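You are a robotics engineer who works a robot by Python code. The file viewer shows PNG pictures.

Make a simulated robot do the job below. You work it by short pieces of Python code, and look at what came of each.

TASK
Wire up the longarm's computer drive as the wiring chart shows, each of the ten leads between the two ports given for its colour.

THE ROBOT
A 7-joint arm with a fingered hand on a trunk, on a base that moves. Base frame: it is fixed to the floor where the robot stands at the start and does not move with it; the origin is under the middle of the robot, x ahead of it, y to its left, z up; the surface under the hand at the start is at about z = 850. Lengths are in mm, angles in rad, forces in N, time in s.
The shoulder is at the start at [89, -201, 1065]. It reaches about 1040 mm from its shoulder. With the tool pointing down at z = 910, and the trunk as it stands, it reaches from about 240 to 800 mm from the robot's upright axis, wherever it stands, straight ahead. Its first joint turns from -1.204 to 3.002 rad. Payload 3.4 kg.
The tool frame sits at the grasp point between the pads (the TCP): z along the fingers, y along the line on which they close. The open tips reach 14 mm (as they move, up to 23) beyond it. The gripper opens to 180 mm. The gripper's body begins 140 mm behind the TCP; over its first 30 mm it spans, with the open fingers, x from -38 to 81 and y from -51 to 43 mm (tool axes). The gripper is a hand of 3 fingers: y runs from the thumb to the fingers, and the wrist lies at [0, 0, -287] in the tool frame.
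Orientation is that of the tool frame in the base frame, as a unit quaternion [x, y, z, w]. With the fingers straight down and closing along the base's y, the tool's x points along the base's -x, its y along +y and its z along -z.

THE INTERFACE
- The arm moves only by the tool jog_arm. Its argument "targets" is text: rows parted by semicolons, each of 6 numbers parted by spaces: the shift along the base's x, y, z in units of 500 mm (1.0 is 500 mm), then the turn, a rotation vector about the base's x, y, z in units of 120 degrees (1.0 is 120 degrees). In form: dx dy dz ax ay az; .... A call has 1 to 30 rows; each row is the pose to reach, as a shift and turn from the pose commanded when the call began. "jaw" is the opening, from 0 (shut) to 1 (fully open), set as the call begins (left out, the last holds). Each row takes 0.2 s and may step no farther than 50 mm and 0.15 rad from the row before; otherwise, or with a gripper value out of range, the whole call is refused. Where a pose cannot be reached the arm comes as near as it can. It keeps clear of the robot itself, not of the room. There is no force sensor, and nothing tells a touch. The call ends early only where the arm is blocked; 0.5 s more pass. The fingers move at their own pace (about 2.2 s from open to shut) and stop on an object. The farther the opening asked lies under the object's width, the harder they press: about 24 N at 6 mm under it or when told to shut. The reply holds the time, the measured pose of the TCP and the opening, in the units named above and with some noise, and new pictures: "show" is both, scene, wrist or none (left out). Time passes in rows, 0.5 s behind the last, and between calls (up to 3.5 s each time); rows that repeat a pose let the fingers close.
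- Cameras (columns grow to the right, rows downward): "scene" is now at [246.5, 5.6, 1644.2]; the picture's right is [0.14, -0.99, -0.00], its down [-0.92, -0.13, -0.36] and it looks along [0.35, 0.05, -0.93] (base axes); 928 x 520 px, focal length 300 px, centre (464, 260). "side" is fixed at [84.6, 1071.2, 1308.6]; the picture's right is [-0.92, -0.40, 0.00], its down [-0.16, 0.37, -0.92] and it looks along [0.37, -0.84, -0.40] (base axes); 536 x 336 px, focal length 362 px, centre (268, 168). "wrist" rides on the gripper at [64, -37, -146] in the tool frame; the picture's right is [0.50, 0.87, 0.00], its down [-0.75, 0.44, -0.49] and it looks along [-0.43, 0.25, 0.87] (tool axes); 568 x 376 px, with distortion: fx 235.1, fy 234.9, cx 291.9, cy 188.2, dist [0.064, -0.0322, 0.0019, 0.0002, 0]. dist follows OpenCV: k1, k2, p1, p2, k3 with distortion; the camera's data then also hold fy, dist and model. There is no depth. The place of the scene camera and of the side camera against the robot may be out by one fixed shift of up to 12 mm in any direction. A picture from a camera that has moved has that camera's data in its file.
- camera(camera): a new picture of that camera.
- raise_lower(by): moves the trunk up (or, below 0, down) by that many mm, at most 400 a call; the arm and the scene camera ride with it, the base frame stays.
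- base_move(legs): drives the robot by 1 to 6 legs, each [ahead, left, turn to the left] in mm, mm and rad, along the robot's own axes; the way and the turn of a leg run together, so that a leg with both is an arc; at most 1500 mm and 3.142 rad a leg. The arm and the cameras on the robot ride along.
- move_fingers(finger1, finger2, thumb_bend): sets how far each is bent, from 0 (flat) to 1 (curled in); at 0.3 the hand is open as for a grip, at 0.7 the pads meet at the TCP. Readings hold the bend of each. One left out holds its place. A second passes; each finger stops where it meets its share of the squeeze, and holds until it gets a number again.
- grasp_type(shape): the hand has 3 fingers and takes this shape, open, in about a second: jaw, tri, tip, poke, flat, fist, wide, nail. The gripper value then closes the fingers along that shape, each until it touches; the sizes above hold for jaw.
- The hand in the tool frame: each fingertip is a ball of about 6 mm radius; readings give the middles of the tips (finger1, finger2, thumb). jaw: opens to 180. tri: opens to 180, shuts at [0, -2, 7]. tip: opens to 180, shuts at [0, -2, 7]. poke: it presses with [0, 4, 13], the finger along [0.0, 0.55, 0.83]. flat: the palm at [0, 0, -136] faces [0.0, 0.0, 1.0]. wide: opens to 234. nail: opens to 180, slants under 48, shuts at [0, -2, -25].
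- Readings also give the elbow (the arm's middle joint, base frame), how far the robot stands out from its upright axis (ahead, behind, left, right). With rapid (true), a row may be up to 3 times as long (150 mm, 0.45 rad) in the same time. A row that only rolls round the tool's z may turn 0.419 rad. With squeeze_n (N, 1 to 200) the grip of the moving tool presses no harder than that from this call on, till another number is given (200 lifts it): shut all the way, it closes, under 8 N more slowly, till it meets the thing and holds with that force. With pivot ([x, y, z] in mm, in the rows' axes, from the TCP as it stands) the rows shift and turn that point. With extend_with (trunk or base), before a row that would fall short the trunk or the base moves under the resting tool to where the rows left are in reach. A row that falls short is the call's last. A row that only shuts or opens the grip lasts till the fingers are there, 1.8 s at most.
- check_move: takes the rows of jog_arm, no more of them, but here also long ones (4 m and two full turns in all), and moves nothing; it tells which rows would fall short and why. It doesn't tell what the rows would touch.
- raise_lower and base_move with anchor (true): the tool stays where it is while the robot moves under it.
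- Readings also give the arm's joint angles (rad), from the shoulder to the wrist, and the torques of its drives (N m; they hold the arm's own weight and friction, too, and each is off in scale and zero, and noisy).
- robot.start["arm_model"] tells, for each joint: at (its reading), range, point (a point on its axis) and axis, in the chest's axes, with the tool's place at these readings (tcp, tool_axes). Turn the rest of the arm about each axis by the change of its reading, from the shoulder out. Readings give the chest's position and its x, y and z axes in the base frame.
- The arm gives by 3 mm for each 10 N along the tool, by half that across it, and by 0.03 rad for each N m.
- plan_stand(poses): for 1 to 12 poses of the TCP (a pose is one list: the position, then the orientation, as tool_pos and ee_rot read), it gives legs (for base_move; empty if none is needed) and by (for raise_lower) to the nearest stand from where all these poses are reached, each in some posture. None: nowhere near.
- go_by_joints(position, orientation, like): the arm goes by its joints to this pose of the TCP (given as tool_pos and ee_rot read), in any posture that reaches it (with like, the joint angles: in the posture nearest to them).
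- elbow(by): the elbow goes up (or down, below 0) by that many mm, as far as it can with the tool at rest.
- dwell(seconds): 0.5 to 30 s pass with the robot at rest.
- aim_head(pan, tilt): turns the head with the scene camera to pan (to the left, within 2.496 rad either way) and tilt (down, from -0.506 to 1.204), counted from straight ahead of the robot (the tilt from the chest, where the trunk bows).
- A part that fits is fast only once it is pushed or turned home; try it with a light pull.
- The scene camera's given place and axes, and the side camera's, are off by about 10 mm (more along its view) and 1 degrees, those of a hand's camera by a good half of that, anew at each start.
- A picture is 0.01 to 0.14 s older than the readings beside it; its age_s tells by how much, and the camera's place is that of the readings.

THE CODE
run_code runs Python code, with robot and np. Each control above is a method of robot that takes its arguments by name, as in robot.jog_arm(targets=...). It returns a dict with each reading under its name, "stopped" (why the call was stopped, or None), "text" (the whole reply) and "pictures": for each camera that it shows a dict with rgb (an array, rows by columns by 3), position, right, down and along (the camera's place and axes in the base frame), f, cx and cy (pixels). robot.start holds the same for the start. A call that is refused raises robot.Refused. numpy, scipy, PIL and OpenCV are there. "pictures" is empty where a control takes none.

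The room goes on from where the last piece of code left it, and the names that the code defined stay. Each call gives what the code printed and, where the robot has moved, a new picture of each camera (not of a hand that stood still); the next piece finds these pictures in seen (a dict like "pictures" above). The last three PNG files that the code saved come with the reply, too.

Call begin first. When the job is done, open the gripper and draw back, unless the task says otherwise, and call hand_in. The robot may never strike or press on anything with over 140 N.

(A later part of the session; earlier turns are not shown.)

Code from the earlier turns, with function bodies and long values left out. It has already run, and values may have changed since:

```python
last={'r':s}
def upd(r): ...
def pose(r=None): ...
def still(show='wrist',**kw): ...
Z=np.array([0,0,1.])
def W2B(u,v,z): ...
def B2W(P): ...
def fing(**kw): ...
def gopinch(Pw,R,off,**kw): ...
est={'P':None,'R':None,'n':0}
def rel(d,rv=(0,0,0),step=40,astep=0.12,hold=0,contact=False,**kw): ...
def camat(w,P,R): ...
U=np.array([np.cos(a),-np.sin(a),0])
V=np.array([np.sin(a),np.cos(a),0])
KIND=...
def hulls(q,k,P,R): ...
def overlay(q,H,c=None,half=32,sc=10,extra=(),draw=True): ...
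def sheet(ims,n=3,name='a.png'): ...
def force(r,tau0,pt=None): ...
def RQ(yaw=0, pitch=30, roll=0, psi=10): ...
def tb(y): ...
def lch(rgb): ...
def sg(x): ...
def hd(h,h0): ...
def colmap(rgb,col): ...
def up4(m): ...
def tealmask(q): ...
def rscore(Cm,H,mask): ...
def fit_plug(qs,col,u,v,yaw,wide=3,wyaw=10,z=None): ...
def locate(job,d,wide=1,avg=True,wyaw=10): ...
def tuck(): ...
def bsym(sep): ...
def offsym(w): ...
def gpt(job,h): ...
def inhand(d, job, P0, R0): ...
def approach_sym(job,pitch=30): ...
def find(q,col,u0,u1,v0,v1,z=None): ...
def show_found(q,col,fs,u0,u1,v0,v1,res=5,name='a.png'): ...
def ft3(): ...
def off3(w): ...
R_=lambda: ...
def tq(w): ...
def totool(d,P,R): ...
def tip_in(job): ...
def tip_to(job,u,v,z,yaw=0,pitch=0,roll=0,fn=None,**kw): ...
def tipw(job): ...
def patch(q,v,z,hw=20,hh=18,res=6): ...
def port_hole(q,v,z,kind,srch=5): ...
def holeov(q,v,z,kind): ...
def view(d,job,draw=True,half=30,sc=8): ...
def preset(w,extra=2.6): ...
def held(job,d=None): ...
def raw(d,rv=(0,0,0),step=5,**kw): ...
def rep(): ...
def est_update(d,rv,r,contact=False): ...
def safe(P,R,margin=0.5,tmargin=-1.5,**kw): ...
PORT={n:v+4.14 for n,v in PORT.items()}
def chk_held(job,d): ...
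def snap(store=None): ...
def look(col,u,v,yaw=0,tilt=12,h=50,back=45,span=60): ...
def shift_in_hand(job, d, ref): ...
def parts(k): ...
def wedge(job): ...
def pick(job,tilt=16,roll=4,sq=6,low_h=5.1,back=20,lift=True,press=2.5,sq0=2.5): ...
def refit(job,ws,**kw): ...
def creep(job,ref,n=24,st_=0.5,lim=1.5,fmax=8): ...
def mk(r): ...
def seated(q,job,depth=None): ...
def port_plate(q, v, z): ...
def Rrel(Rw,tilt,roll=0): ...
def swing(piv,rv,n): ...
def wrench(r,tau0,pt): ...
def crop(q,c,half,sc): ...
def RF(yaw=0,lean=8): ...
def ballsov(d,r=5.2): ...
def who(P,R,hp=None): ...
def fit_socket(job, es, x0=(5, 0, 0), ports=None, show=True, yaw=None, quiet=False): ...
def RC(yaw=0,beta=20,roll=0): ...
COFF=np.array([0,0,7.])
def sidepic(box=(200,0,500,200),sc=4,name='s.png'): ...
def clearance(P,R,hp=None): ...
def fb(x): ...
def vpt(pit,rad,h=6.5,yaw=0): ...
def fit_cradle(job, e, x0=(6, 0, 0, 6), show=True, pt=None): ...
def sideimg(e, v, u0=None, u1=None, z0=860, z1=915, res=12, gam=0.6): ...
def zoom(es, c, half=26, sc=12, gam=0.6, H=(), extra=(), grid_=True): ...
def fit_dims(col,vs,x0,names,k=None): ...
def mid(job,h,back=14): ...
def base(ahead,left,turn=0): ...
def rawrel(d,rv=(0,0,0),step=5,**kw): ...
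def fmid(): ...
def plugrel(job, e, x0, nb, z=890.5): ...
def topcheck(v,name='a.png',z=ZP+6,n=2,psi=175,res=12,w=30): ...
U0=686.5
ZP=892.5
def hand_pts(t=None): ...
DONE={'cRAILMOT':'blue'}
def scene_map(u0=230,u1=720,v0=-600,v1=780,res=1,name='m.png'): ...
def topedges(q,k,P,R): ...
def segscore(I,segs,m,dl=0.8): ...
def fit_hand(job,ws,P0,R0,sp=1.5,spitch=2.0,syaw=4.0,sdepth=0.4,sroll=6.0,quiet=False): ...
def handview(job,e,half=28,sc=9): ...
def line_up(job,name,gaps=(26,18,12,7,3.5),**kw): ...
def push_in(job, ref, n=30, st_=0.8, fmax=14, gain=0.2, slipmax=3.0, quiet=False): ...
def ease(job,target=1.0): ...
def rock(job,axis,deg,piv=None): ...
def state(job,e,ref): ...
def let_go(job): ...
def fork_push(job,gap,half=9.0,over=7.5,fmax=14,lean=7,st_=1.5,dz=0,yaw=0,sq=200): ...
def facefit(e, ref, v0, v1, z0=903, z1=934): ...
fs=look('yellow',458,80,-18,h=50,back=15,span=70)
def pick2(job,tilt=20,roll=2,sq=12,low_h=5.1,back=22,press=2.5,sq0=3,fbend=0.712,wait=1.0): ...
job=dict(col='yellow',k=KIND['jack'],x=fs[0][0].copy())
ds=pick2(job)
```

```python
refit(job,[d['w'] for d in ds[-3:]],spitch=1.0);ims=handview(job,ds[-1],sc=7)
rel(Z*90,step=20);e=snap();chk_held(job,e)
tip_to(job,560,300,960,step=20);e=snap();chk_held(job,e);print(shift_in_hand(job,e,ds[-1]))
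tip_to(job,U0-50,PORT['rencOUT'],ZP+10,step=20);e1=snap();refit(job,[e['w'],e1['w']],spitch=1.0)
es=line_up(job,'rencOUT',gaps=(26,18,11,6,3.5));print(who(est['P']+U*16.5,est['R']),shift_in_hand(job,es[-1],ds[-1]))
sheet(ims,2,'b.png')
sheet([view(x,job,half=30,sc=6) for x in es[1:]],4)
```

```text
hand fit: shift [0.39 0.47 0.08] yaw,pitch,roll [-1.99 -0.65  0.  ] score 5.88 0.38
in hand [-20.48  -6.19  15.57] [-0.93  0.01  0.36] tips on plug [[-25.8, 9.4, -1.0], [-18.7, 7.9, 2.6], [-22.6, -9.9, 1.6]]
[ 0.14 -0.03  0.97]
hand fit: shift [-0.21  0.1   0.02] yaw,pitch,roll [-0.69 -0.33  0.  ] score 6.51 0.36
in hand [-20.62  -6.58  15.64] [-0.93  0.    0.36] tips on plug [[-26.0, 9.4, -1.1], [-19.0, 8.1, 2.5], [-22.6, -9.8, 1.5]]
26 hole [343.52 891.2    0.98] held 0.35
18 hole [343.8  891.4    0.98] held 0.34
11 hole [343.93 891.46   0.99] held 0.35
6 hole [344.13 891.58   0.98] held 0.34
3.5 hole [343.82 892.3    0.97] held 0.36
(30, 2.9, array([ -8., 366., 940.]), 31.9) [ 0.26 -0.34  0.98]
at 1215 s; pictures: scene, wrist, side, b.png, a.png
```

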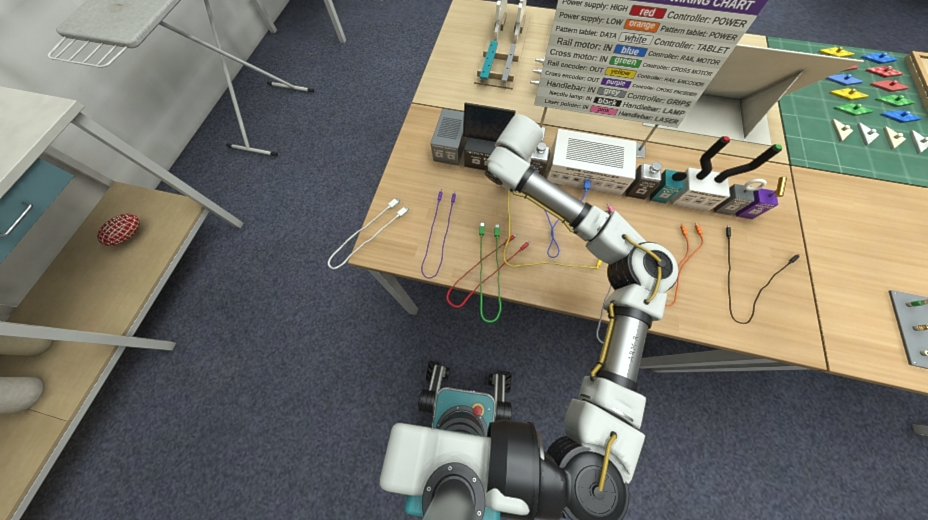

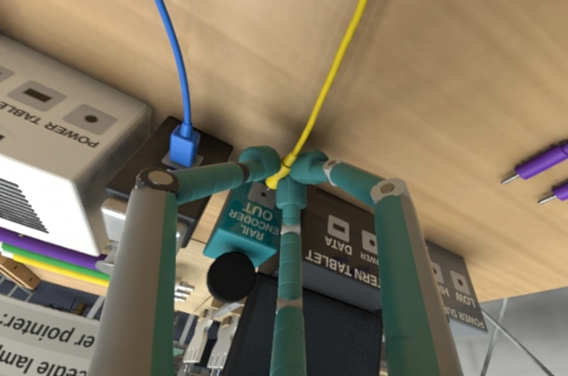

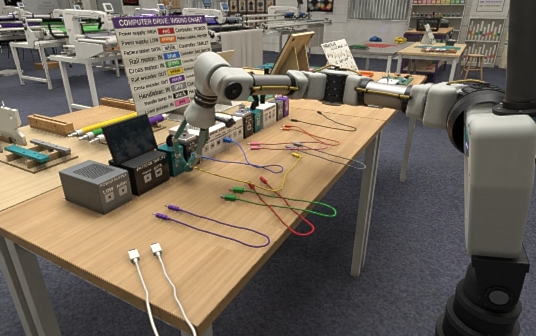

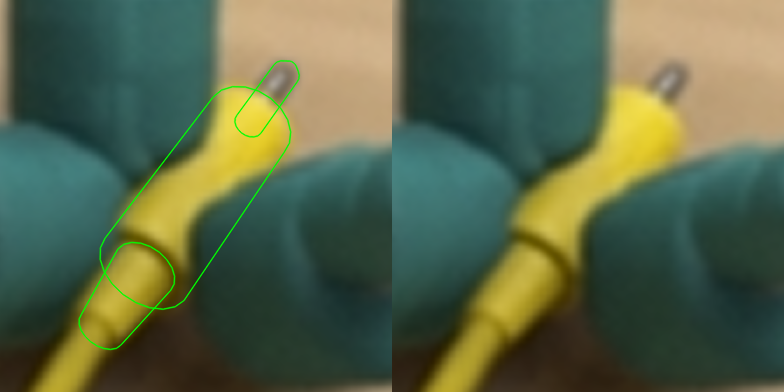

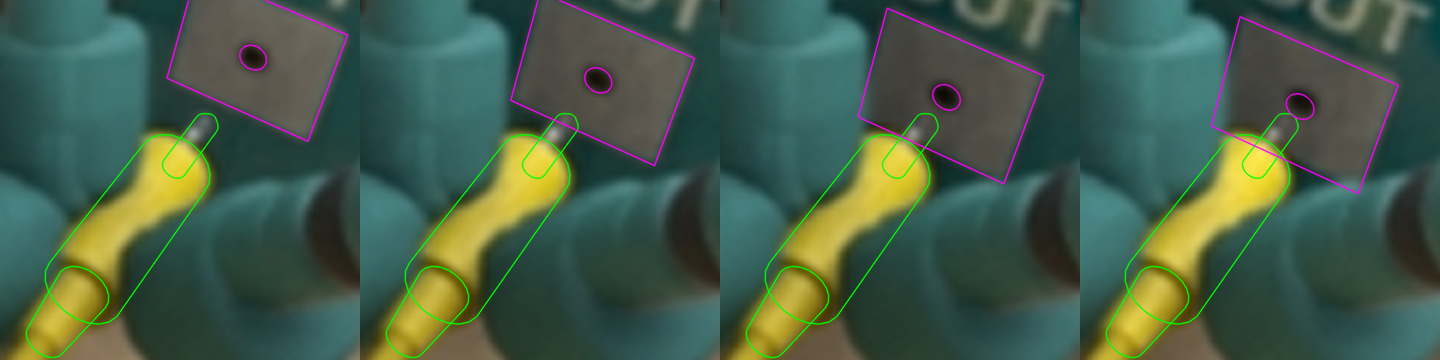

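```python
rawrel(Z*0.6);ref=snap()
seq=push_in(job,ref,n=28,st_=0.8,fmax=8,gain=0.15,slipmax=1.8)
sheet([view(x,job,half=30,sc=6,draw=False) for x in seq[::-1][::2][::-1][-8:]],4)
```

```text
cmd -2.6 depth -2.8 slip 0.0 (1.00) F [-0.5 -0.1  0.2] v,z [0.1 0.5]
cmd -1.8 depth -2.1 slip 0.0 (1.00) F [-0.9 -0.1  0.8] v,z [0.1 0.5]
cmd -1.0 depth -1.3 slip 0.0 (1.00) F [-0.7 -0.   0.6] v,z [0.1 0.5]
cmd -0.2 depth -0.4 slip 0.0 (1.00) F [-0.6 -0.   0.5] v,z [0.1 0.5]
cmd 0.6 depth 0.3 slip 0.0 (1.00) F [-0.9 -0.1  0.8] v,z [0.1 0.5]
cmd 1.4 depth 0.8 slip 0.1 (1.00) F [-1.5 -0.2  1. ] v,z [0.1 0.6]
cmd 2.2 depth 1.9 slip 0.1 (1.00) F [-0.7 -0.   0.7] v,z [0.1 0.6]
cmd 3.0 depth 2.5 slip 0.1 (1.00) F [-1.2  0.2  0.1] v,z [0.1 0.7]
cmd 3.8 depth 2.8 slip 0.3 (0.99) F [-2.2 -0.1 -0.1] v,z [0.1 0.7]
cmd 4.6 depth 2.9 slip 0.4 (0.99) F [-3.7  0.3  0.8] v,z [0.1 0.7]
cmd 5.4 depth 3.5 slip 0.5 (0.99) F [-4.2  0.1  0.8] v,z [0.1 0.7]
cmd 6.2 depth 3.8 slip 0.6 (0.99) F [-5.2 -0.2  0.8] v,z [0.1 0.7]
cmd 7.0 depth 5.0 slip 0.6 (0.99) F [-4.2 -0.1  0.6] v,z [0.1 0.7]
cmd 7.8 depth 5.8 slip 0.6 (0.99) F [-3.9 -0.   0.6] v,z [0.1 0.7]
cmd 8.6 depth 6.6 slip 0.6 (0.98) F [-4.  -0.1  0.6] v,z [0.1 0.7]
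cmd 9.4 depth 6.9 slip 0.7 (0.98) F [-5.2  0.   1.2] v,z [0.1 0.7]
cmd 10.2 depth 7.1 slip 0.9 (0.97) F [-6.4 -0.2  0.7] v,z [0.1 0.8]
cmd 11.0 depth 7.5 slip 1.1 (0.97) F [-7.3  0.2  1. ] v,z [0.1 0.8]
cmd 11.8 depth 7.7 slip 1.5 (0.96) F [-7.8  0.   0.9] v,z [0.1 0.8]
cmd 12.6 depth 7.5 slip 1.9 (0.94) F [-9.3  0.3  1. ] v,z [0.1 0.9]
end: slip peak 9.3 depth 7.5
at 1231 s; pictures: scene, wrist, side, a.png
```

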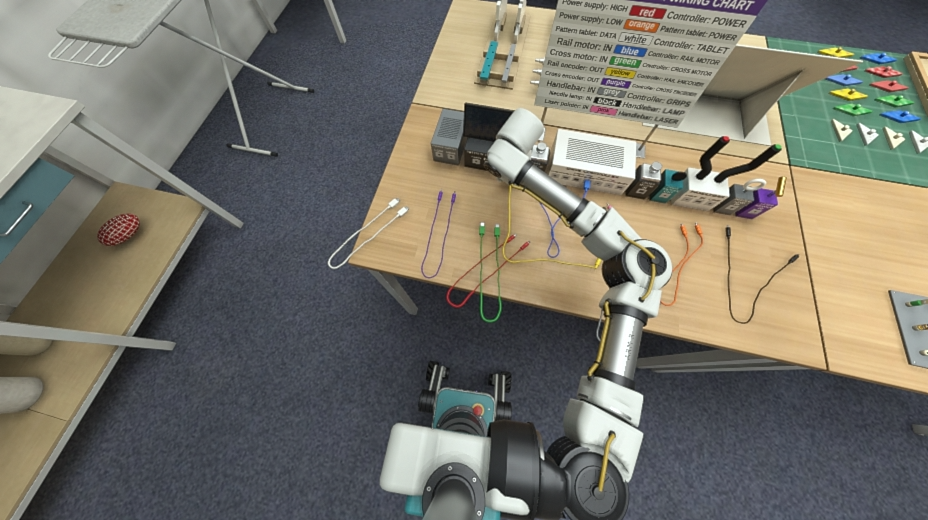

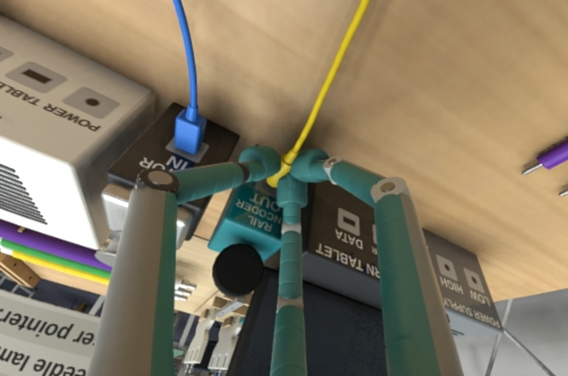

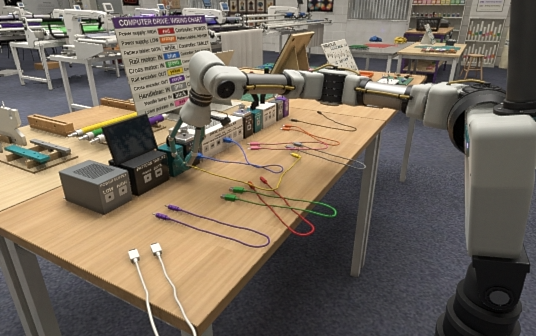

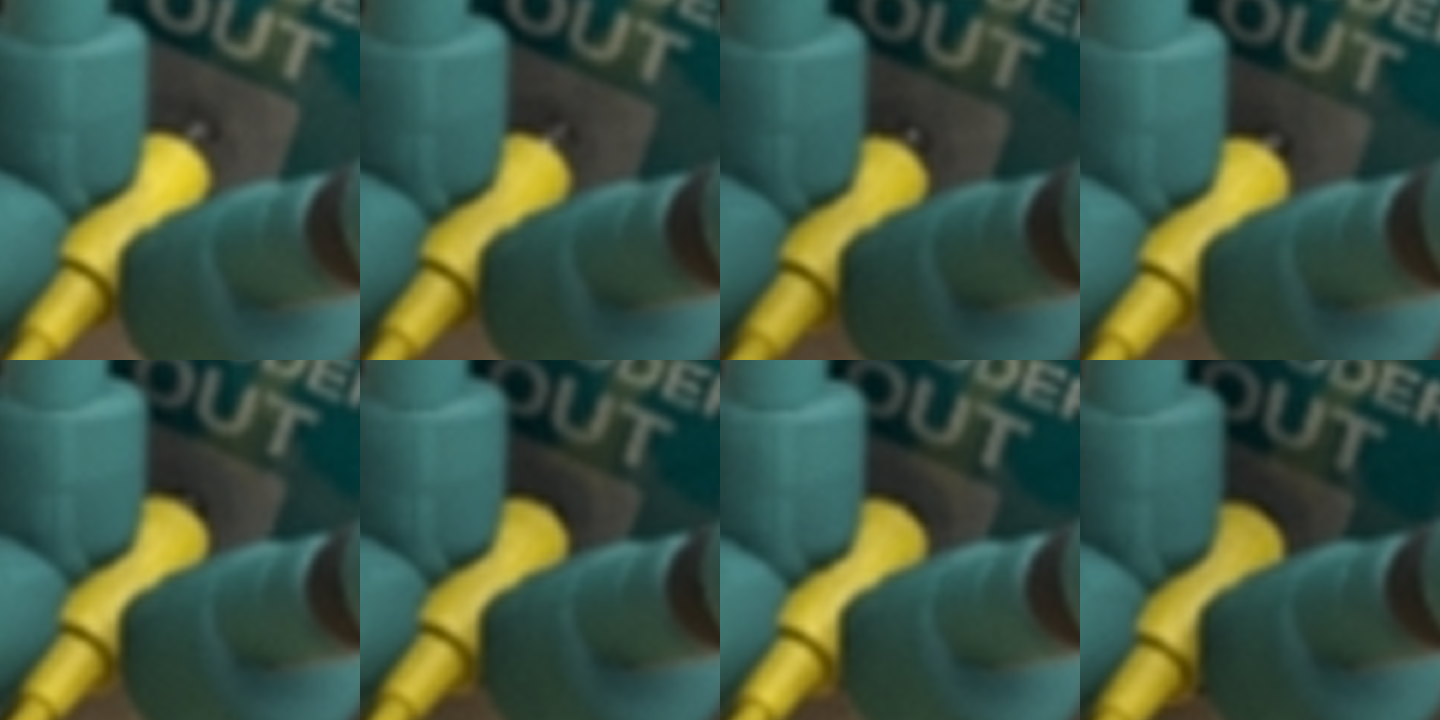

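```python
def push_rock(job,ref,F=13,n=5,deg=2.0,home=None,slipmax=4.5):
    seq=[];f=force(last['r'],job['tau0']);home=job['k']['Lt']-1.5 if home is None else home;dprev=job['dep']
    for it in range(n):
        st_=np.clip(0.45*(F+f[0]),0,3)
        if clearance(est['P']+U*(st_-0.3*F),est['R'])[0]<0.3: print('clearance');break
        rawrel(U*st_);e=snap();f,slip,dep=state(job,e,ref);print('push',np.round(f,1),'slip %.1f depth %.1f'%(slip,dep),end=' | ')
        if ft3()[2][1]>job['ty']+4.5: print('lost');seq.append(e);break
        if -f[0]>F-3:
            e=rock(job,V if it%2==0 else Z,deg);f,slip,dep=state(job,e,ref);print('rock',np.round(f,1),'slip %.1f depth %.1f'%(slip,dep),ft3(),end='')
        print();seq.append(e);job['dep']=dep
        if slip>slipmax or ft3()[2][1]>job['ty']+4.5 or (dep>home and -f[0]>F-3 and dep-dprev<0.4): break
        dprev=dep
    return seq
still('none',jaw=0,squeeze_n=18);e=snap();print(state(job,e,ref),ft3())
seq=[e]+push_rock(job,ref,F=12.5,n=6)
sheet([view(x,job,half=30,sc=6,draw=False) for x in seq],4)
```

```text
(array([-5.7 ,  0.02,  1.81]), np.float64(3.2446494969964017), np.float64(7.4098173625043735)) [[6.0, 2.6, 7.9], [-3.0, 2.4, 7.6], [-0.7, -17.2, 7.2]]
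push [-7.3  0.5  2.3] slip 5.3 depth 7.8 |
at 1233 s; pictures: scene, wrist, side, a.png
```

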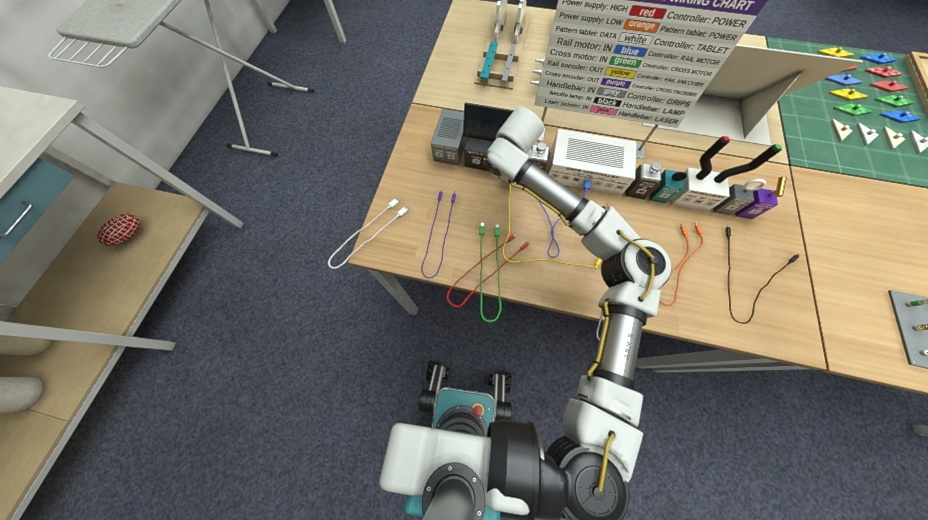

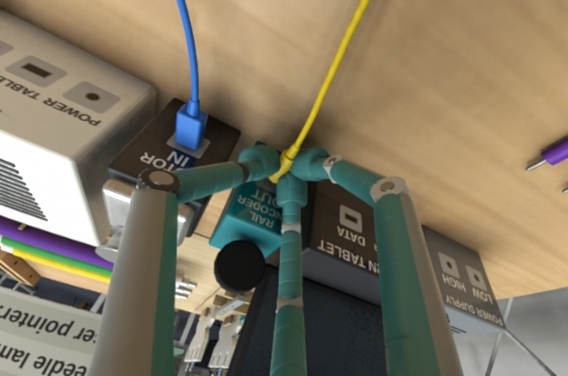

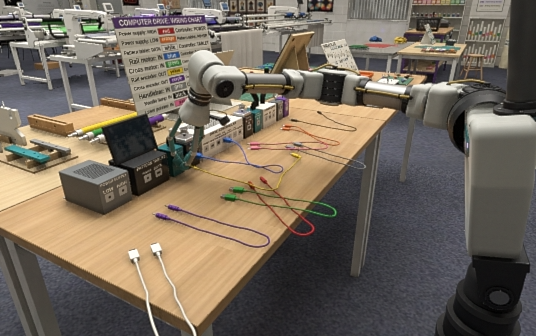

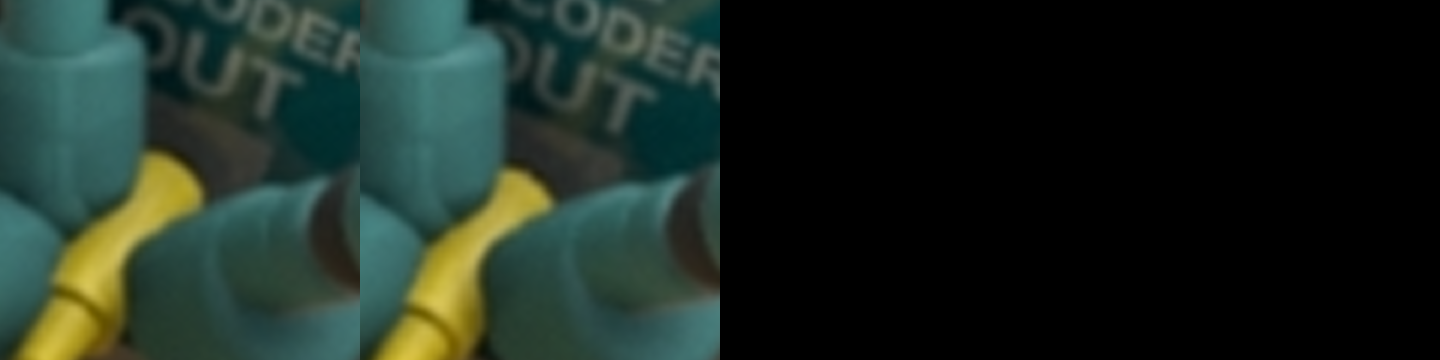

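```python
print(ease(job,0))
let_go(job)
im=topcheck(job['port'][0],z=ZP+2)
```

```text
[-0.53  0.97  2.72]
at 1245 s; pictures: scene, wrist, side, a.png
```

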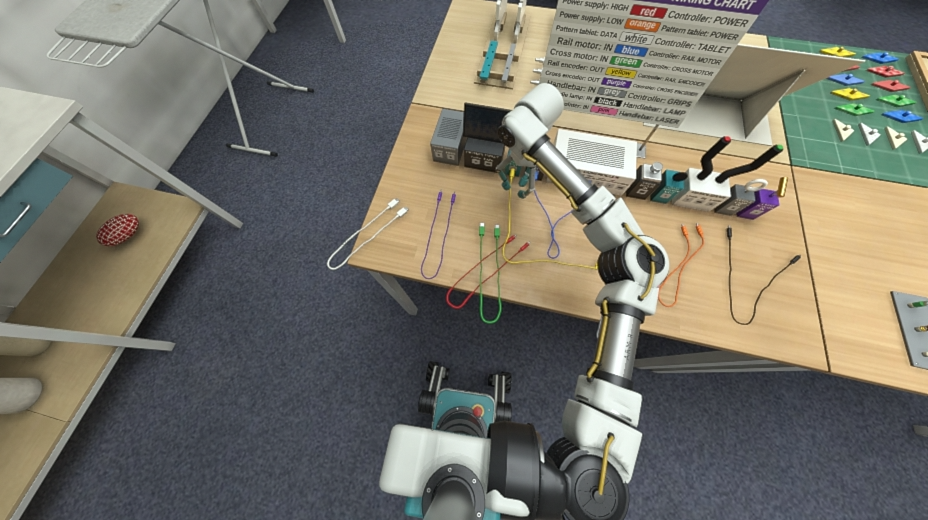

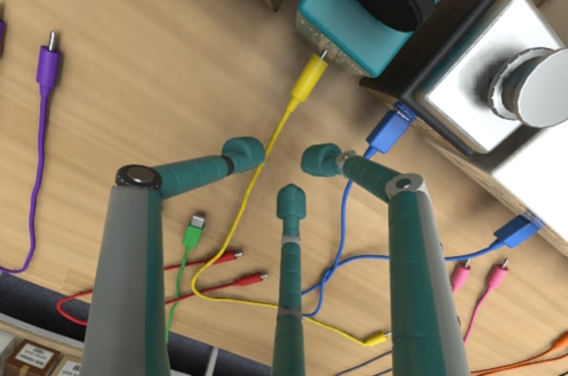

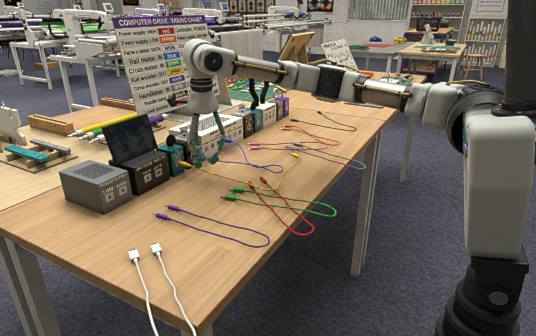

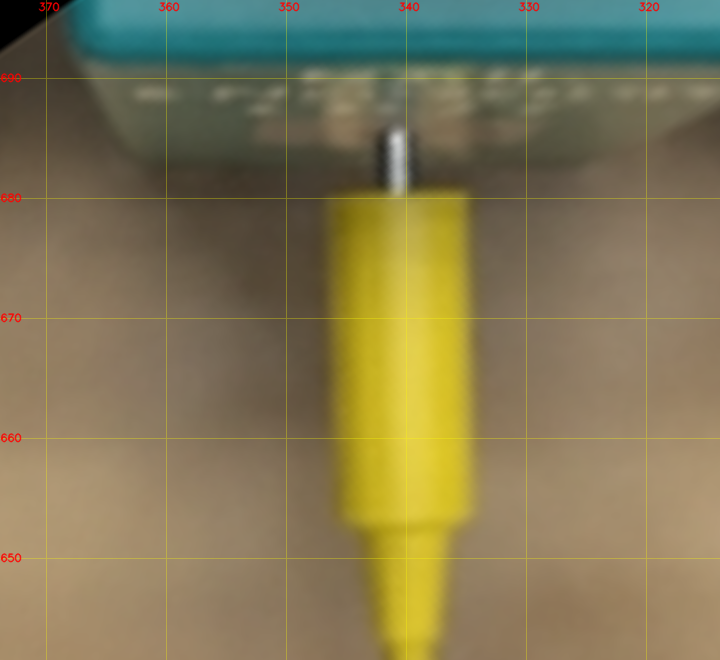

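```python
def fork_push(job,gap,half=9.0,over=7.5,fmax=14,lean=7,st_=1.5,dz=0,yaw=0,sq=200):
    k=job['k'];pv,pz=job['port'];col=job['col'];z=ZP-0.5
    gopinch(W2B(U0-80,pv,925),RQ(0,5,0,90),COFF)
    still('none',squeeze_n=200);fing(finger1=0.668,finger2=0.668,thumb_bend=0.45)
    ub=U0-gap-k['L']-13
    gopinch(W2B(ub-2,pv-2.5,z+14),RF(0,lean),fmid());e1=snap()
    x,PR,s=fit_plug([e1['q']],col,U0-gap-k['L']/2,pv-2.5,yaw,z=z,wide=3,wyaw=4);print('fit',x,round(s,2))
    vb=lambda x:x[1]-np.sin(np.radians(x[2]))*(k['L']/2+3)
    if s<0.2 or abs(x[1]-pv+2.5)>4: sheet([overlay(e1['q'],hulls(e1['q'],k,*PR),half=45,sc=7,extra=ballsov(e1))],1);raise RuntimeError('poor fit')
    gopinch(W2B(ub,vb(x),z+dz),RF(0,lean),fmid(),step=6);e2=snap()
    x,PR,s=fit_plug([e2['q']],col,*x,z=z,wide=1,wyaw=3);print('fit',x,round(s,2))
    gopinch(W2B(x[0]-k['L']/2-5.5,(vb(x)+x[1])/2,z+dz),RF(0,lean),fmid(),step=4,contact=True);e3=snap();tau0=np.array(e3['r']['joint torques'])
    if sq<200: still('none',squeeze_n=sq)
    fing(finger1=fb(half),finger2=fb(half));ref=snap();print(ft3(),np.round(force(ref['r'],tau0),1));seq=[e3,ref];u00=x[0];n=0
    for i in range(int(np.ceil((3+gap+over)/st_))):
        if clearance(est['P']+U*(st_-2),est['R'])[0]<0.3: print('clearance');break
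        rawrel(U*st_);n+=1;e=snap();seq.append(e);f=force(e['r'],tau0)
        x,PR,s=fit_plug([camat(e['w'],*pose(e['r']))],col,*x,z=z,wide=2,wyaw=3)
        print(i,'F',np.round(f,1),'moved %.1f'%(x[0]-u00),np.round(x[1:],1),round(s,2),ft3()[:2])
        if -f[0]>fmax or (-f[0]>9 and x[0]-u00>gap-0.7) or min(ft3()[0][1],ft3()[1][1])<-4 or max(abs(ft3()[0][0]),abs(ft3()[1][0]))>half+6: break
    rawrel(U*min(0,0.4*f[0]));still('none',squeeze_n=200);fing(finger1=0.658,finger2=0.658);rawrel(-U*9+Z*7)
    rel(Z*22-U*10,contact=True);fing(finger1=0.665,finger2=0.665,thumb_bend=0.6)
    return seq
seq=fork_push(job,5.2,half=7.5,st_=1.2)
sheet([overlay(e['q'],[],c=(315,185),half=36,sc=4,draw=False) for e in seq],5,'b.png')
im=topcheck(job['port'][0],z=ZP+2)
```

```text
fit [667.52 340.6    0.49] 0.6
fit [667.55 340.83   0.31] 0.77
[[6.4, 4.2, 8.4], [-6.8, 4.1, 6.2], [0.0, -62.8, 7.5]] [1.  1.6 1.8]
0 F [-0.4  1.7  1. ] moved -0.1 [340.7  -1.2] 0.56 [[8.4, 3.5, 7.6], [-7.5, 2.4, 6.1]]
1 F [-1.2  1.1  0.5] moved 1.4 [340.7  -1. ] 0.53 [[6.3, 3.3, 8.2], [-7.0, 1.6, 5.5]]
2 F [-2.   1.4  0.6] moved 1.7 [340.7  -1.3] 0.49 [[8.2, 1.6, 8.4], [-7.0, 1.6, 5.5]]
3 F [-2.7  1.1  0.7] moved -0.4 [340.7  -1.5] 0.47 [[7.0, 0.6, 8.1], [-6.8, 1.1, 5.7]]
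4 F [-2.8  1.7  0.8] moved 0.2 [340.9  -0.8] 0.49 [[8.2, 0.8, 8.3], [-6.8, 1.1, 5.7]]
5 F [-7.5  1.6  0.3] moved 1.1 [339.7   0.8] 0.51 [[8.4, 5.0, 5.7], [-10.7, 10.1, 9.3]]
6 F [-9.   2.1  0.8] moved 0.4 [340.7  -0.5] 0.51 [[8.1, 4.4, 7.1], [-9.5, 7.9, 7.4]]
7 F [-7.7  1.9  2.1] moved -0.6 [342.1  -2.1] 0.42 [[9.3, 2.3, 7.9], [-4.8, 1.0, 6.0]]
8 F [-7.6  3.2  0.7] moved 1.3 [339.7   1.7] 0.5 [[7.0, 1.6, 5.2], [-12.1, 14.7, 9.8]]
9 F [0.2 5.  2.8] moved 1.7 [340.3  -0.2] 0.43 [[7.9, 3.2, 8.5], [-11.4, 1.2, 6.9]]
10 F [-0.7  2.3 -0.7] moved 1.8 [341.   -2.2] 0.45 [[11.8, 12.4, 7.0], [-5.3, -5.8, 4.5]]
at 1279 s; pictures: scene, wrist, side, b.png, a.png
```

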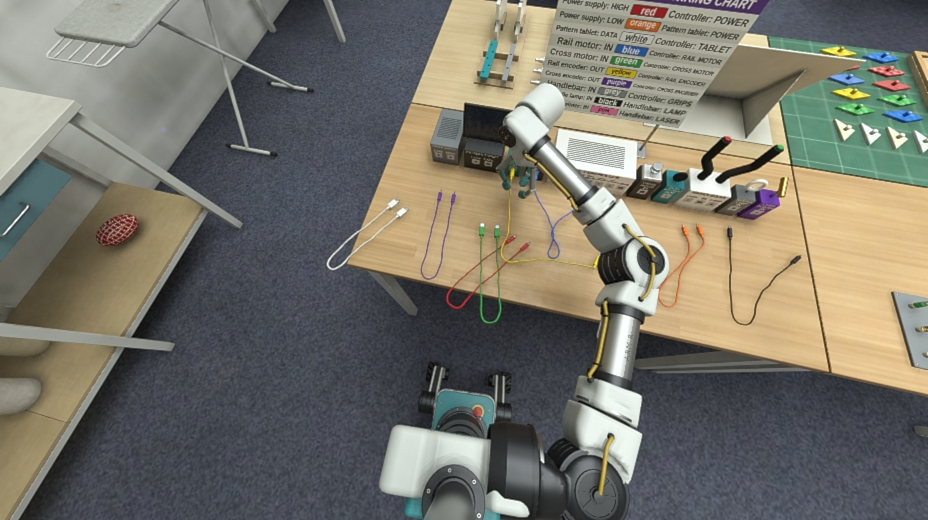

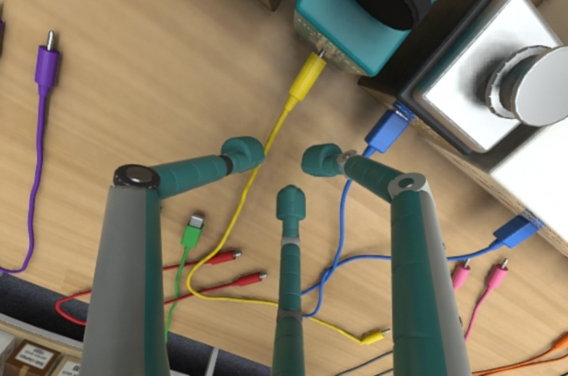

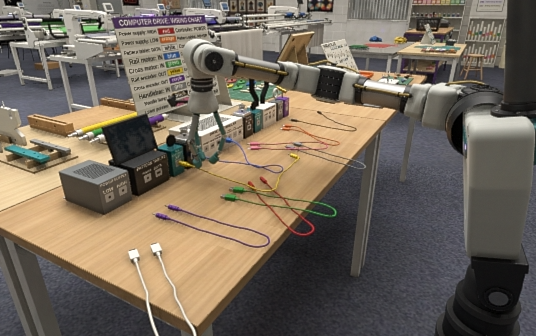

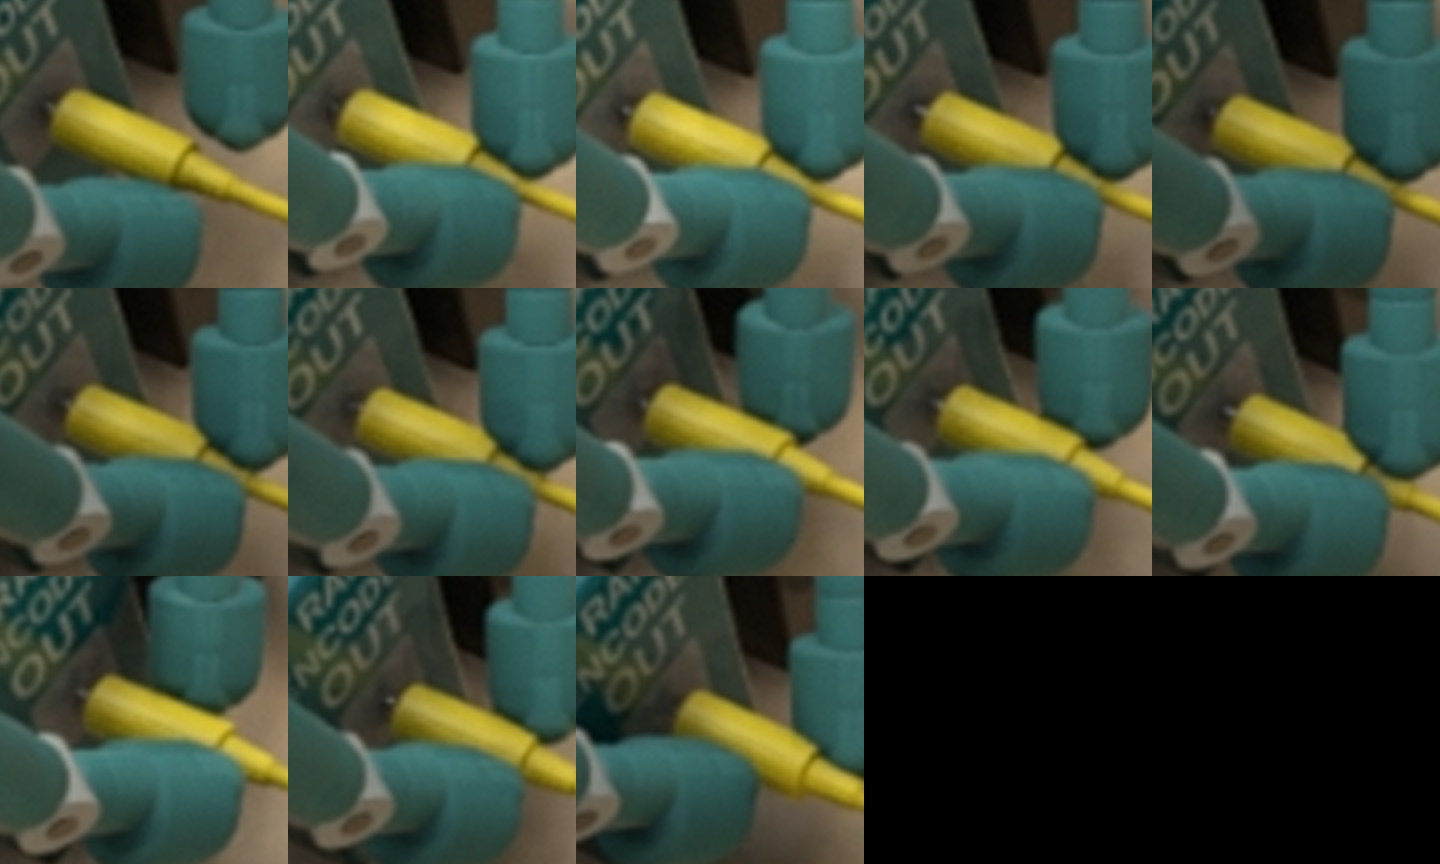

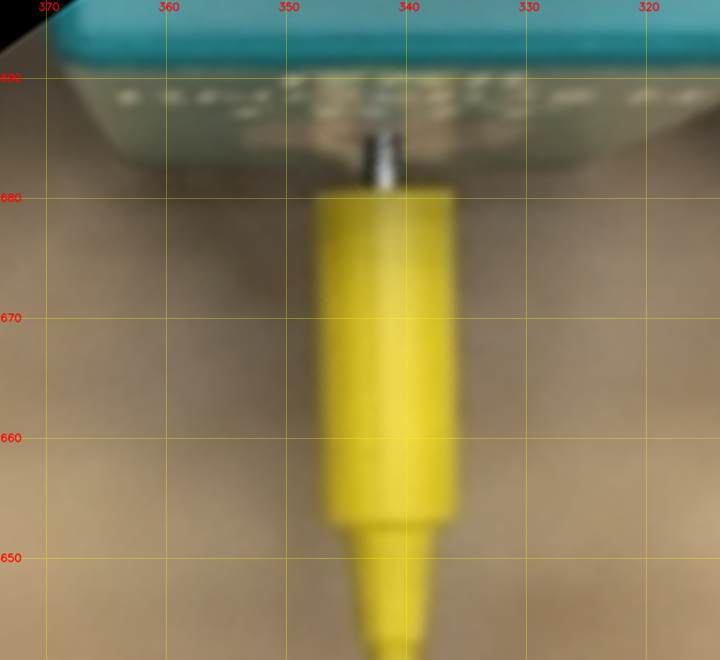

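```python
NOFF=np.array([-2.,-6,7])
def RN(lean=14,psi=13): return RQ(0,lean,0,psi)
def neck(job,gap,sq=12,lean=14,psi=13,dz=0.,behind=6.0):
    k=job['k'];pv,pz=job['port'];col=job['col'];z=pz+0.8;R=RN(lean,psi)
    ub=U0-gap-k['L']-behind
    gopinch(W2B(ub-25,pv,z+32),R,NOFF)
    still('none',squeeze_n=200);fing(finger1=0.67,finger2=0.67,thumb_bend=0.63);fing(finger1=0.692,finger2=0.692,thumb_bend=tb(-17.5))
    gopinch(W2B(ub-10,pv,z+13),R,NOFF);e1=snap()
    x,PR,s=fit_plug([e1['q']],col,U0-gap-k['L']/2,pv,0,z=z,wide=3,wyaw=4);print('fit',x,round(s,2),ft3())
    if s<0.2 or abs(x[1]-pv)>3.5: sheet([overlay(e1['q'],hulls(e1['q'],k,*PR),half=45,sc=7,extra=ballsov(e1))],1);raise RuntimeError('poor fit')
    vb=lambda x:x[1]-0.5*np.sin(np.radians(x[2]))*(k['L']/2+5)
    gopinch(W2B(x[0]-k['L']/2-behind-3,vb(x),z+dz),R,NOFF,step=5,contact=True);e2=snap()
    x,PR,s=fit_plug([e2['q']],col,*x,z=z,wide=1,wyaw=3);print('fit',x,round(s,2))
    gopinch(W2B(x[0]-k['L']/2-behind,vb(x),z+dz),R,NOFF,step=3,contact=True);e3=snap();job['tau0']=np.array(e3['r']['joint torques'])
    still('none',jaw=0,squeeze_n=4);still('none',jaw=0,squeeze_n=sq);upd(robot.dwell(seconds=0.5));ref=snap();print('shut',ft3(),np.round(force(ref['r'],job['tau0']),1))
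    job['Pin'],job['Rin']=totool(e3,*PR);job['ty']=ft3()[2][1];job['x']=x
    return [e1,e2,e3,ref]
def neck_push(job,ref,gap,fmax=17,st_=1.0,n=22):
    k=job['k'];seq=[];x=job['x'].copy();u00=x[0];z=job['port'][1]+0.8;fp=0;P0=est['P'].copy()
    for i in range(n):
        if clearance(est['P']+U*(st_-0.3*fp),est['R'])[0]<0.3: print('clearance');break
        rawrel(U*st_);e=snap();seq.append(e);f,slip,_=state(job,e,ref);adv=(est['P']-P0)@U+0.34*f[0]-slip
        print(i,'F',np.round(f,1),'slip %.1f moved %.1f'%(slip,adv),ft3());fp=-f[0]
        if fp>fmax or slip>6 or (fp>11 and adv>gap+0.5) or abs(ft3()[2][1]-job['ty'])>4.5: break
    return seq
es=neck(job,4.7)
seq=neck_push(job,es[-1],4.7)
sheet([overlay(e['q'],[],c=(278,178),half=30,sc=5,draw=False) for e in es+seq[::-1][::2][::-1]],4)
```

```text
fit [670.49 342.19   0.74] 0.67 [[7.5, 4.2, 6.9], [-7.6, 3.5, 7.6], [-0.4, -16.7, 7.3]]
fit [669.76 341.58   2.05] 0.48
shut [[2.7, -1.7, 6.9], [-2.1, 3.7, 6.1], [0.0, -9.1, 5.0]] [-0.5 -1.2  2.1]
0 F [-1.9 -0.7  1.9] slip 0.0 moved 0.3 [[2.7, -1.7, 6.9], [-2.1, 3.7, 6.1], [0.0, -9.1, 5.0]]
1 F [-4.7 -0.9  2.4] slip 0.0 moved 0.4 [[2.7, -1.7, 6.9], [-2.1, 3.7, 6.1], [0.0, -9.1, 5.0]]
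2 F [-7.1 -1.3  2.2] slip 0.1 moved 0.5 [[4.2, -2.0, 6.4], [-2.1, 3.7, 6.1], [0.0, -9.1, 5.0]]
3 F [-9.7 -1.5  2.3] slip 0.4 moved 0.3 [[4.2, -2.0, 6.4], [-1.2, 3.6, 6.1], [0.0, -9.1, 5.0]]
4 F [-10.7  -1.6   2.5] slip 0.6 moved 0.8 [[4.2, -2.0, 6.4], [-0.8, 3.4, 5.9], [0.1, -9.6, 4.8]]
5 F [-11.7  -1.8   2.2] slip 0.9 moved 1.2 [[5.1, -2.3, 6.7], [0.2, 3.0, 5.9], [0.1, -9.6, 4.8]]
6 F [-13.3  -2.5   2.5] slip 1.1 moved 1.4 [[5.1, -2.3, 6.7], [0.1, 2.4, 5.4], [0.1, -9.6, 4.8]]
7 F [-15.1  -1.9   2.7] slip 1.2 moved 1.7 [[5.1, -2.3, 6.7], [0.1, 2.4, 5.4], [0.1, -9.6, 4.8]]
8 F [-17.8  -2.1   2.5] slip 1.3 moved 1.7 [[5.3, -3.0, 7.9], [0.1, 2.4, 5.4], [0.1, -9.6, 4.8]]
at 1301 s; pictures: scene, wrist, side, a.png
```

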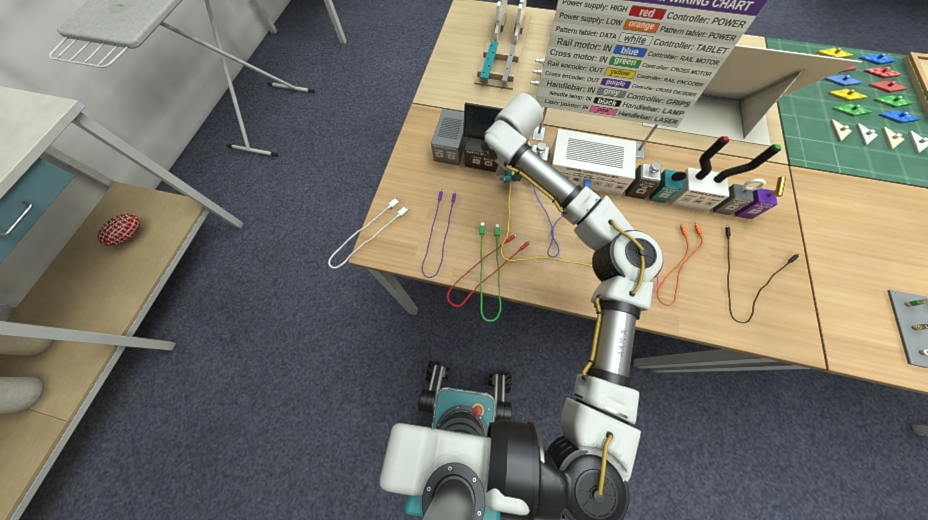

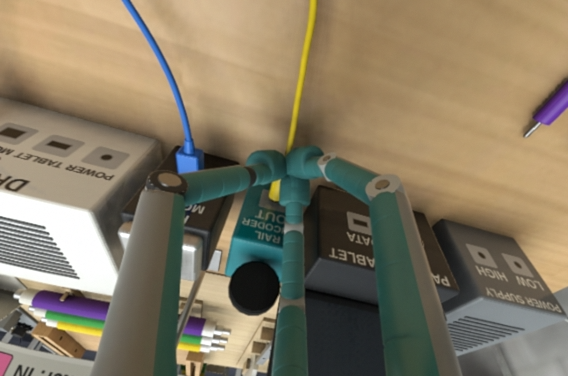

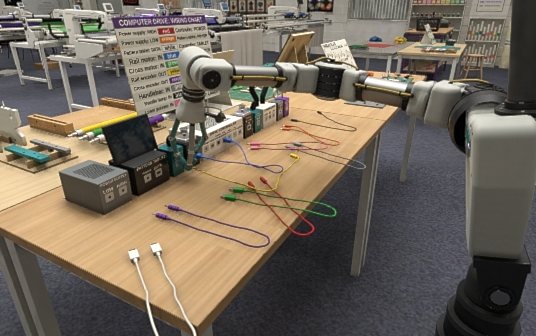

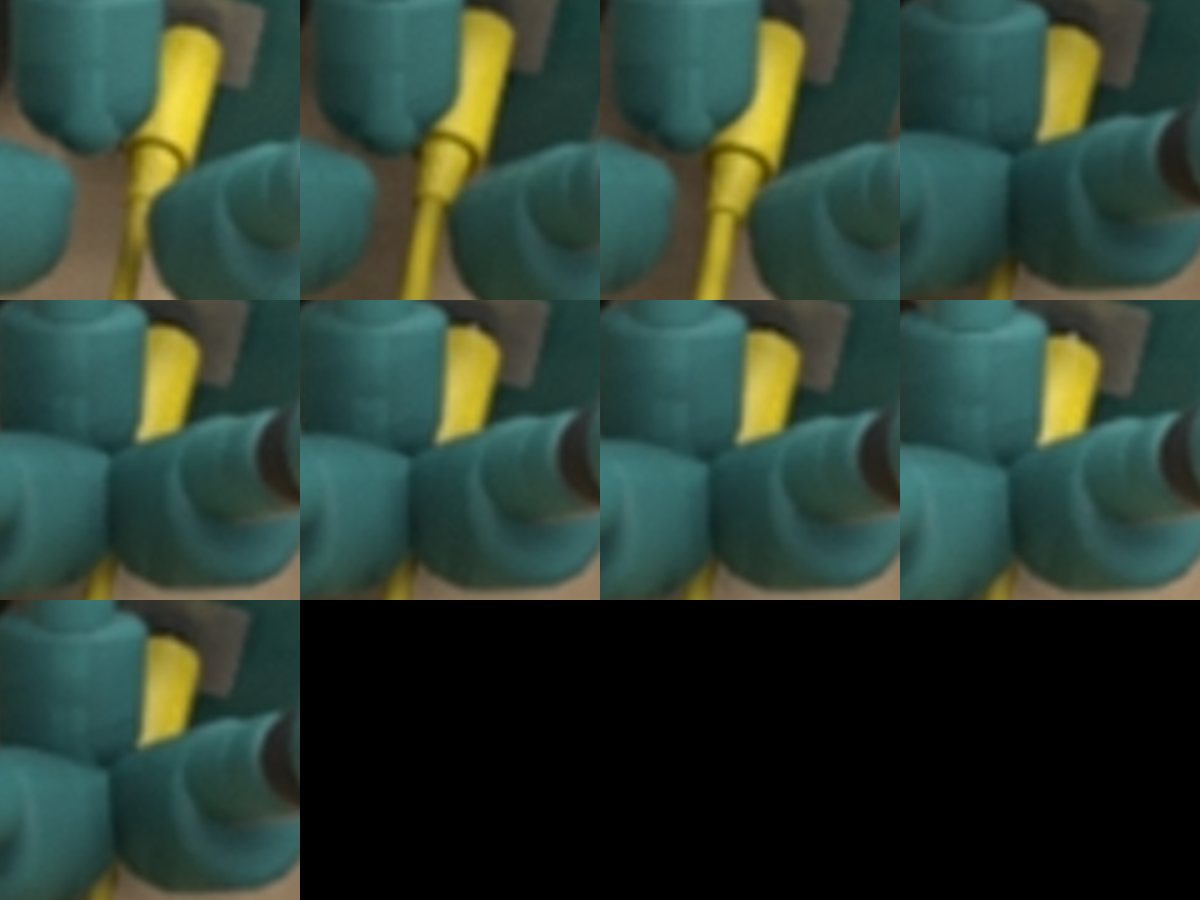

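```python
def rowsrel(pts,rep=2):
    txt=';'.join(' '.join('%.6f'%a for a in np.r_[np.array(p)/500,0,0,0]) for p in pts for _ in range(rep))
    r=upd(robot.jog_arm(targets=txt));est['P']=est['P']+np.array(pts[-1]);return r
ref=es[-1];seq2=[]
for d in (Z*1.2,-V*1.2,Z*1.2,-V*1.2):
    rawrel(d);e=snap();seq2.append(e);f,slip,_=state(job,e,ref);print(np.round(B2W(d),1),'F',np.round(f,1),'slip %.1f'%slip,ft3())
sheet([overlay(e['q'],[],c=(278,185),half=30,sc=6,draw=False) for e in seq2],4)
```

```text
[0.  0.  1.2] F [-18.3  -2.3   1.2] slip 1.4 [[5.3, -3.0, 7.9], [0.1, 2.4, 5.4], [0.1, -9.6, 4.8]]
[ 0.  -1.2  0. ] F [-19.3  -1.5   1.5] slip 1.4 [[5.3, -3.0, 7.9], [0.1, 2.4, 5.4], [0.1, -9.6, 4.8]]
[0.  0.  1.2] F [-18.9  -1.2   0.1] slip 1.7 [[6.7, -3.0, 6.3], [1.0, 2.0, 4.9], [-0.2, -10.1, 6.3]]
[ 0.  -1.2  0. ] F [-17.1   0.6   0.9] slip 1.9 [[6.7, -3.0, 6.3], [1.0, 3.1, 5.1], [0.1, -10.4, 5.1]]
at 1304 s; pictures: scene, wrist, side, a.png
```

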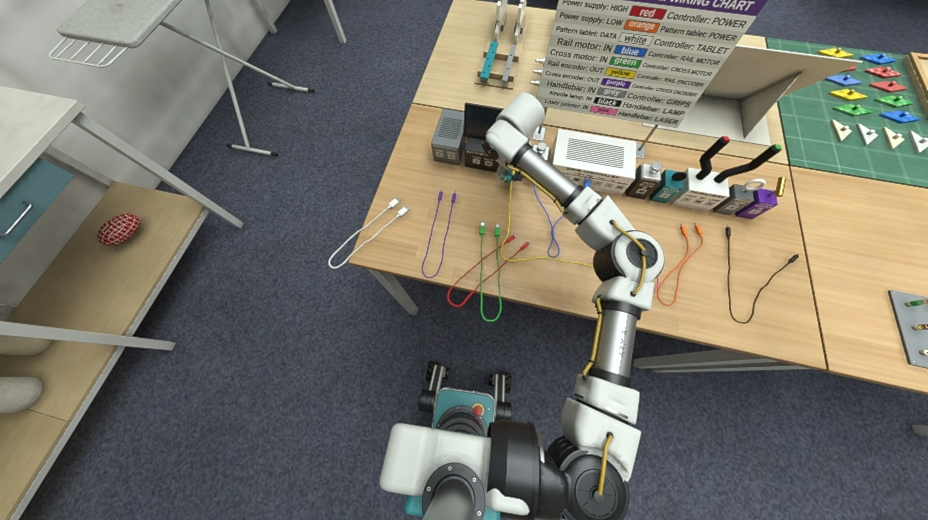

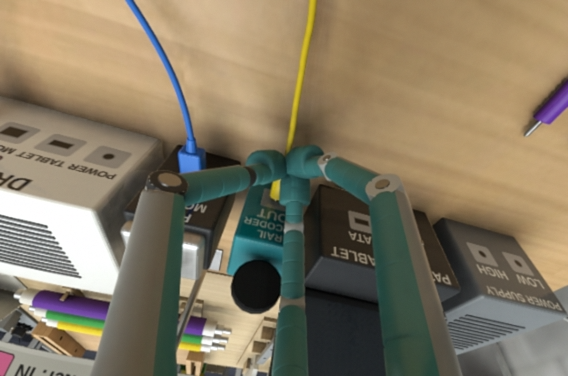

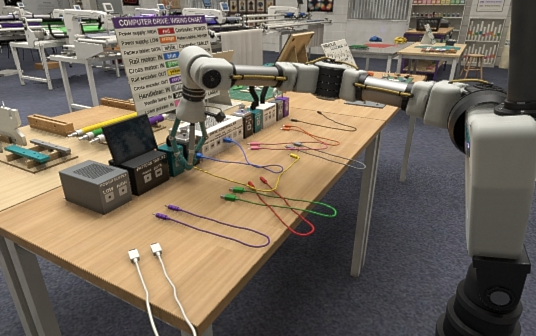

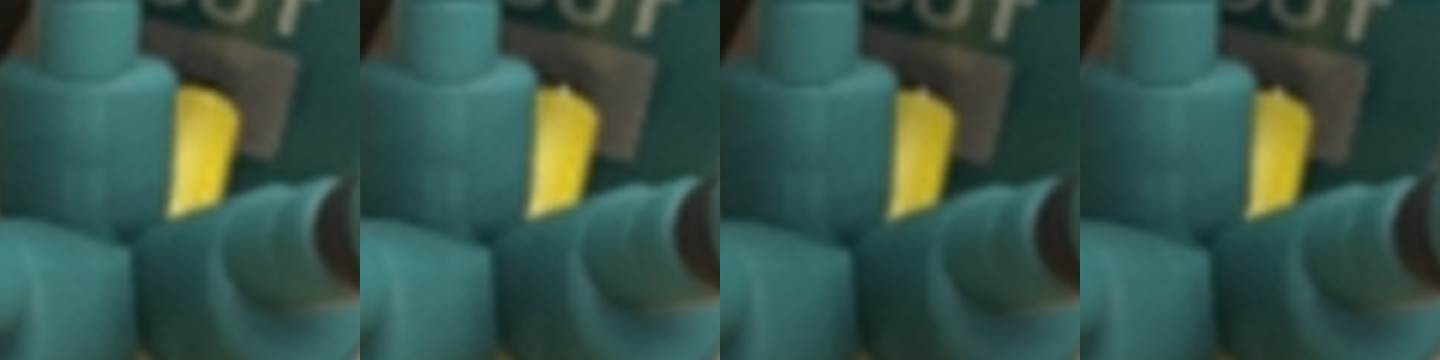

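```python
print(who(est['P']-U*6,est['R']))
seq2=[];c0=est['P']+V*1.2-Z*1.2
for rad in (1.5,3.0):
    for a in np.radians([0,60,120,180,240,300]):
        rawrel(c0+rad*(V*np.cos(a)+Z*np.sin(a))-est['P']);e=snap();seq2.append(e);f,slip,_=state(job,e,ref);print(rad,round(np.degrees(a)),'F',np.round(f,1),'slip %.1f'%slip,ft3())
        if -f[0]<11: break
    else: continue
    break
sheet([overlay(e['q'],[],c=(278,185),half=30,sc=4,draw=False) for e in seq2],6)
```

```text
(30, 8.6, array([-14., 356., 940.]), 35.1)
1.5 0 F [-18.3  -2.2   2.2] slip 1.8 [[6.7, -3.0, 6.3], [0.5, 2.4, 4.3], [-0.6, -10.4, 5.1]]
1.5 60 F [-16.   -2.1   0.1] slip 2.0 [[6.7, -3.0, 6.3], [0.5, 2.4, 4.3], [-0.6, -10.4, 5.1]]
1.5 120 F [-16.5  -0.8   1. ] slip 2.1 [[6.7, -3.0, 6.3], [0.5, 2.4, 4.3], [-0.6, -10.4, 5.1]]
1.5 180 F [-16.5  -0.3   2.4] slip 2.1 [[6.7, -3.0, 6.3], [0.5, 2.4, 4.3], [0.0, -10.2, 4.4]]
1.5 240 F [-16.3  -0.    3.8] slip 2.0 [[6.7, -3.0, 6.3], [0.9, 2.6, 5.3], [0.0, -10.2, 4.4]]
1.5 300 F [-18.   -2.4   3.9] slip 1.9 [[6.7, -3.0, 6.3], [1.2, 2.2, 5.1], [0.1, -9.3, 6.9]]
3.0 0 F [-17.9  -4.4   2.7] slip 1.9 [[6.7, -3.0, 6.3], [1.2, 2.2, 5.1], [-0.5, -10.6, 5.5]]
3.0 60 F [-16.2  -2.9  -0. ] slip 2.3 [[6.7, -3.0, 6.3], [1.2, 2.2, 5.1], [-0.5, -10.6, 5.5]]
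3.0 120 F [-16.9  -0.4   1. ] slip 2.4 [[6.7, -3.0, 6.3], [1.2, 2.2, 5.1], [-0.5, -10.6, 5.5]]
3.0 180 F [-14.7   2.    3.5] slip 2.6 [[6.7, -3.0, 6.3], [0.9, 2.8, 4.6], [0.1, -9.9, 5.8]]
3.0 240 F [-16.4   0.1   7.1] slip 2.5 [[6.7, -3.0, 6.3], [0.9, 2.8, 4.6], [0.1, -9.9, 5.8]]
3.0 300 F [-17.2  -3.7   6.7] slip 2.3 [[6.7, -3.0, 6.3], [1.1, 2.1, 4.8], [0.1, -9.9, 5.8]]
at 1313 s; pictures: scene, wrist, side, a.png
```

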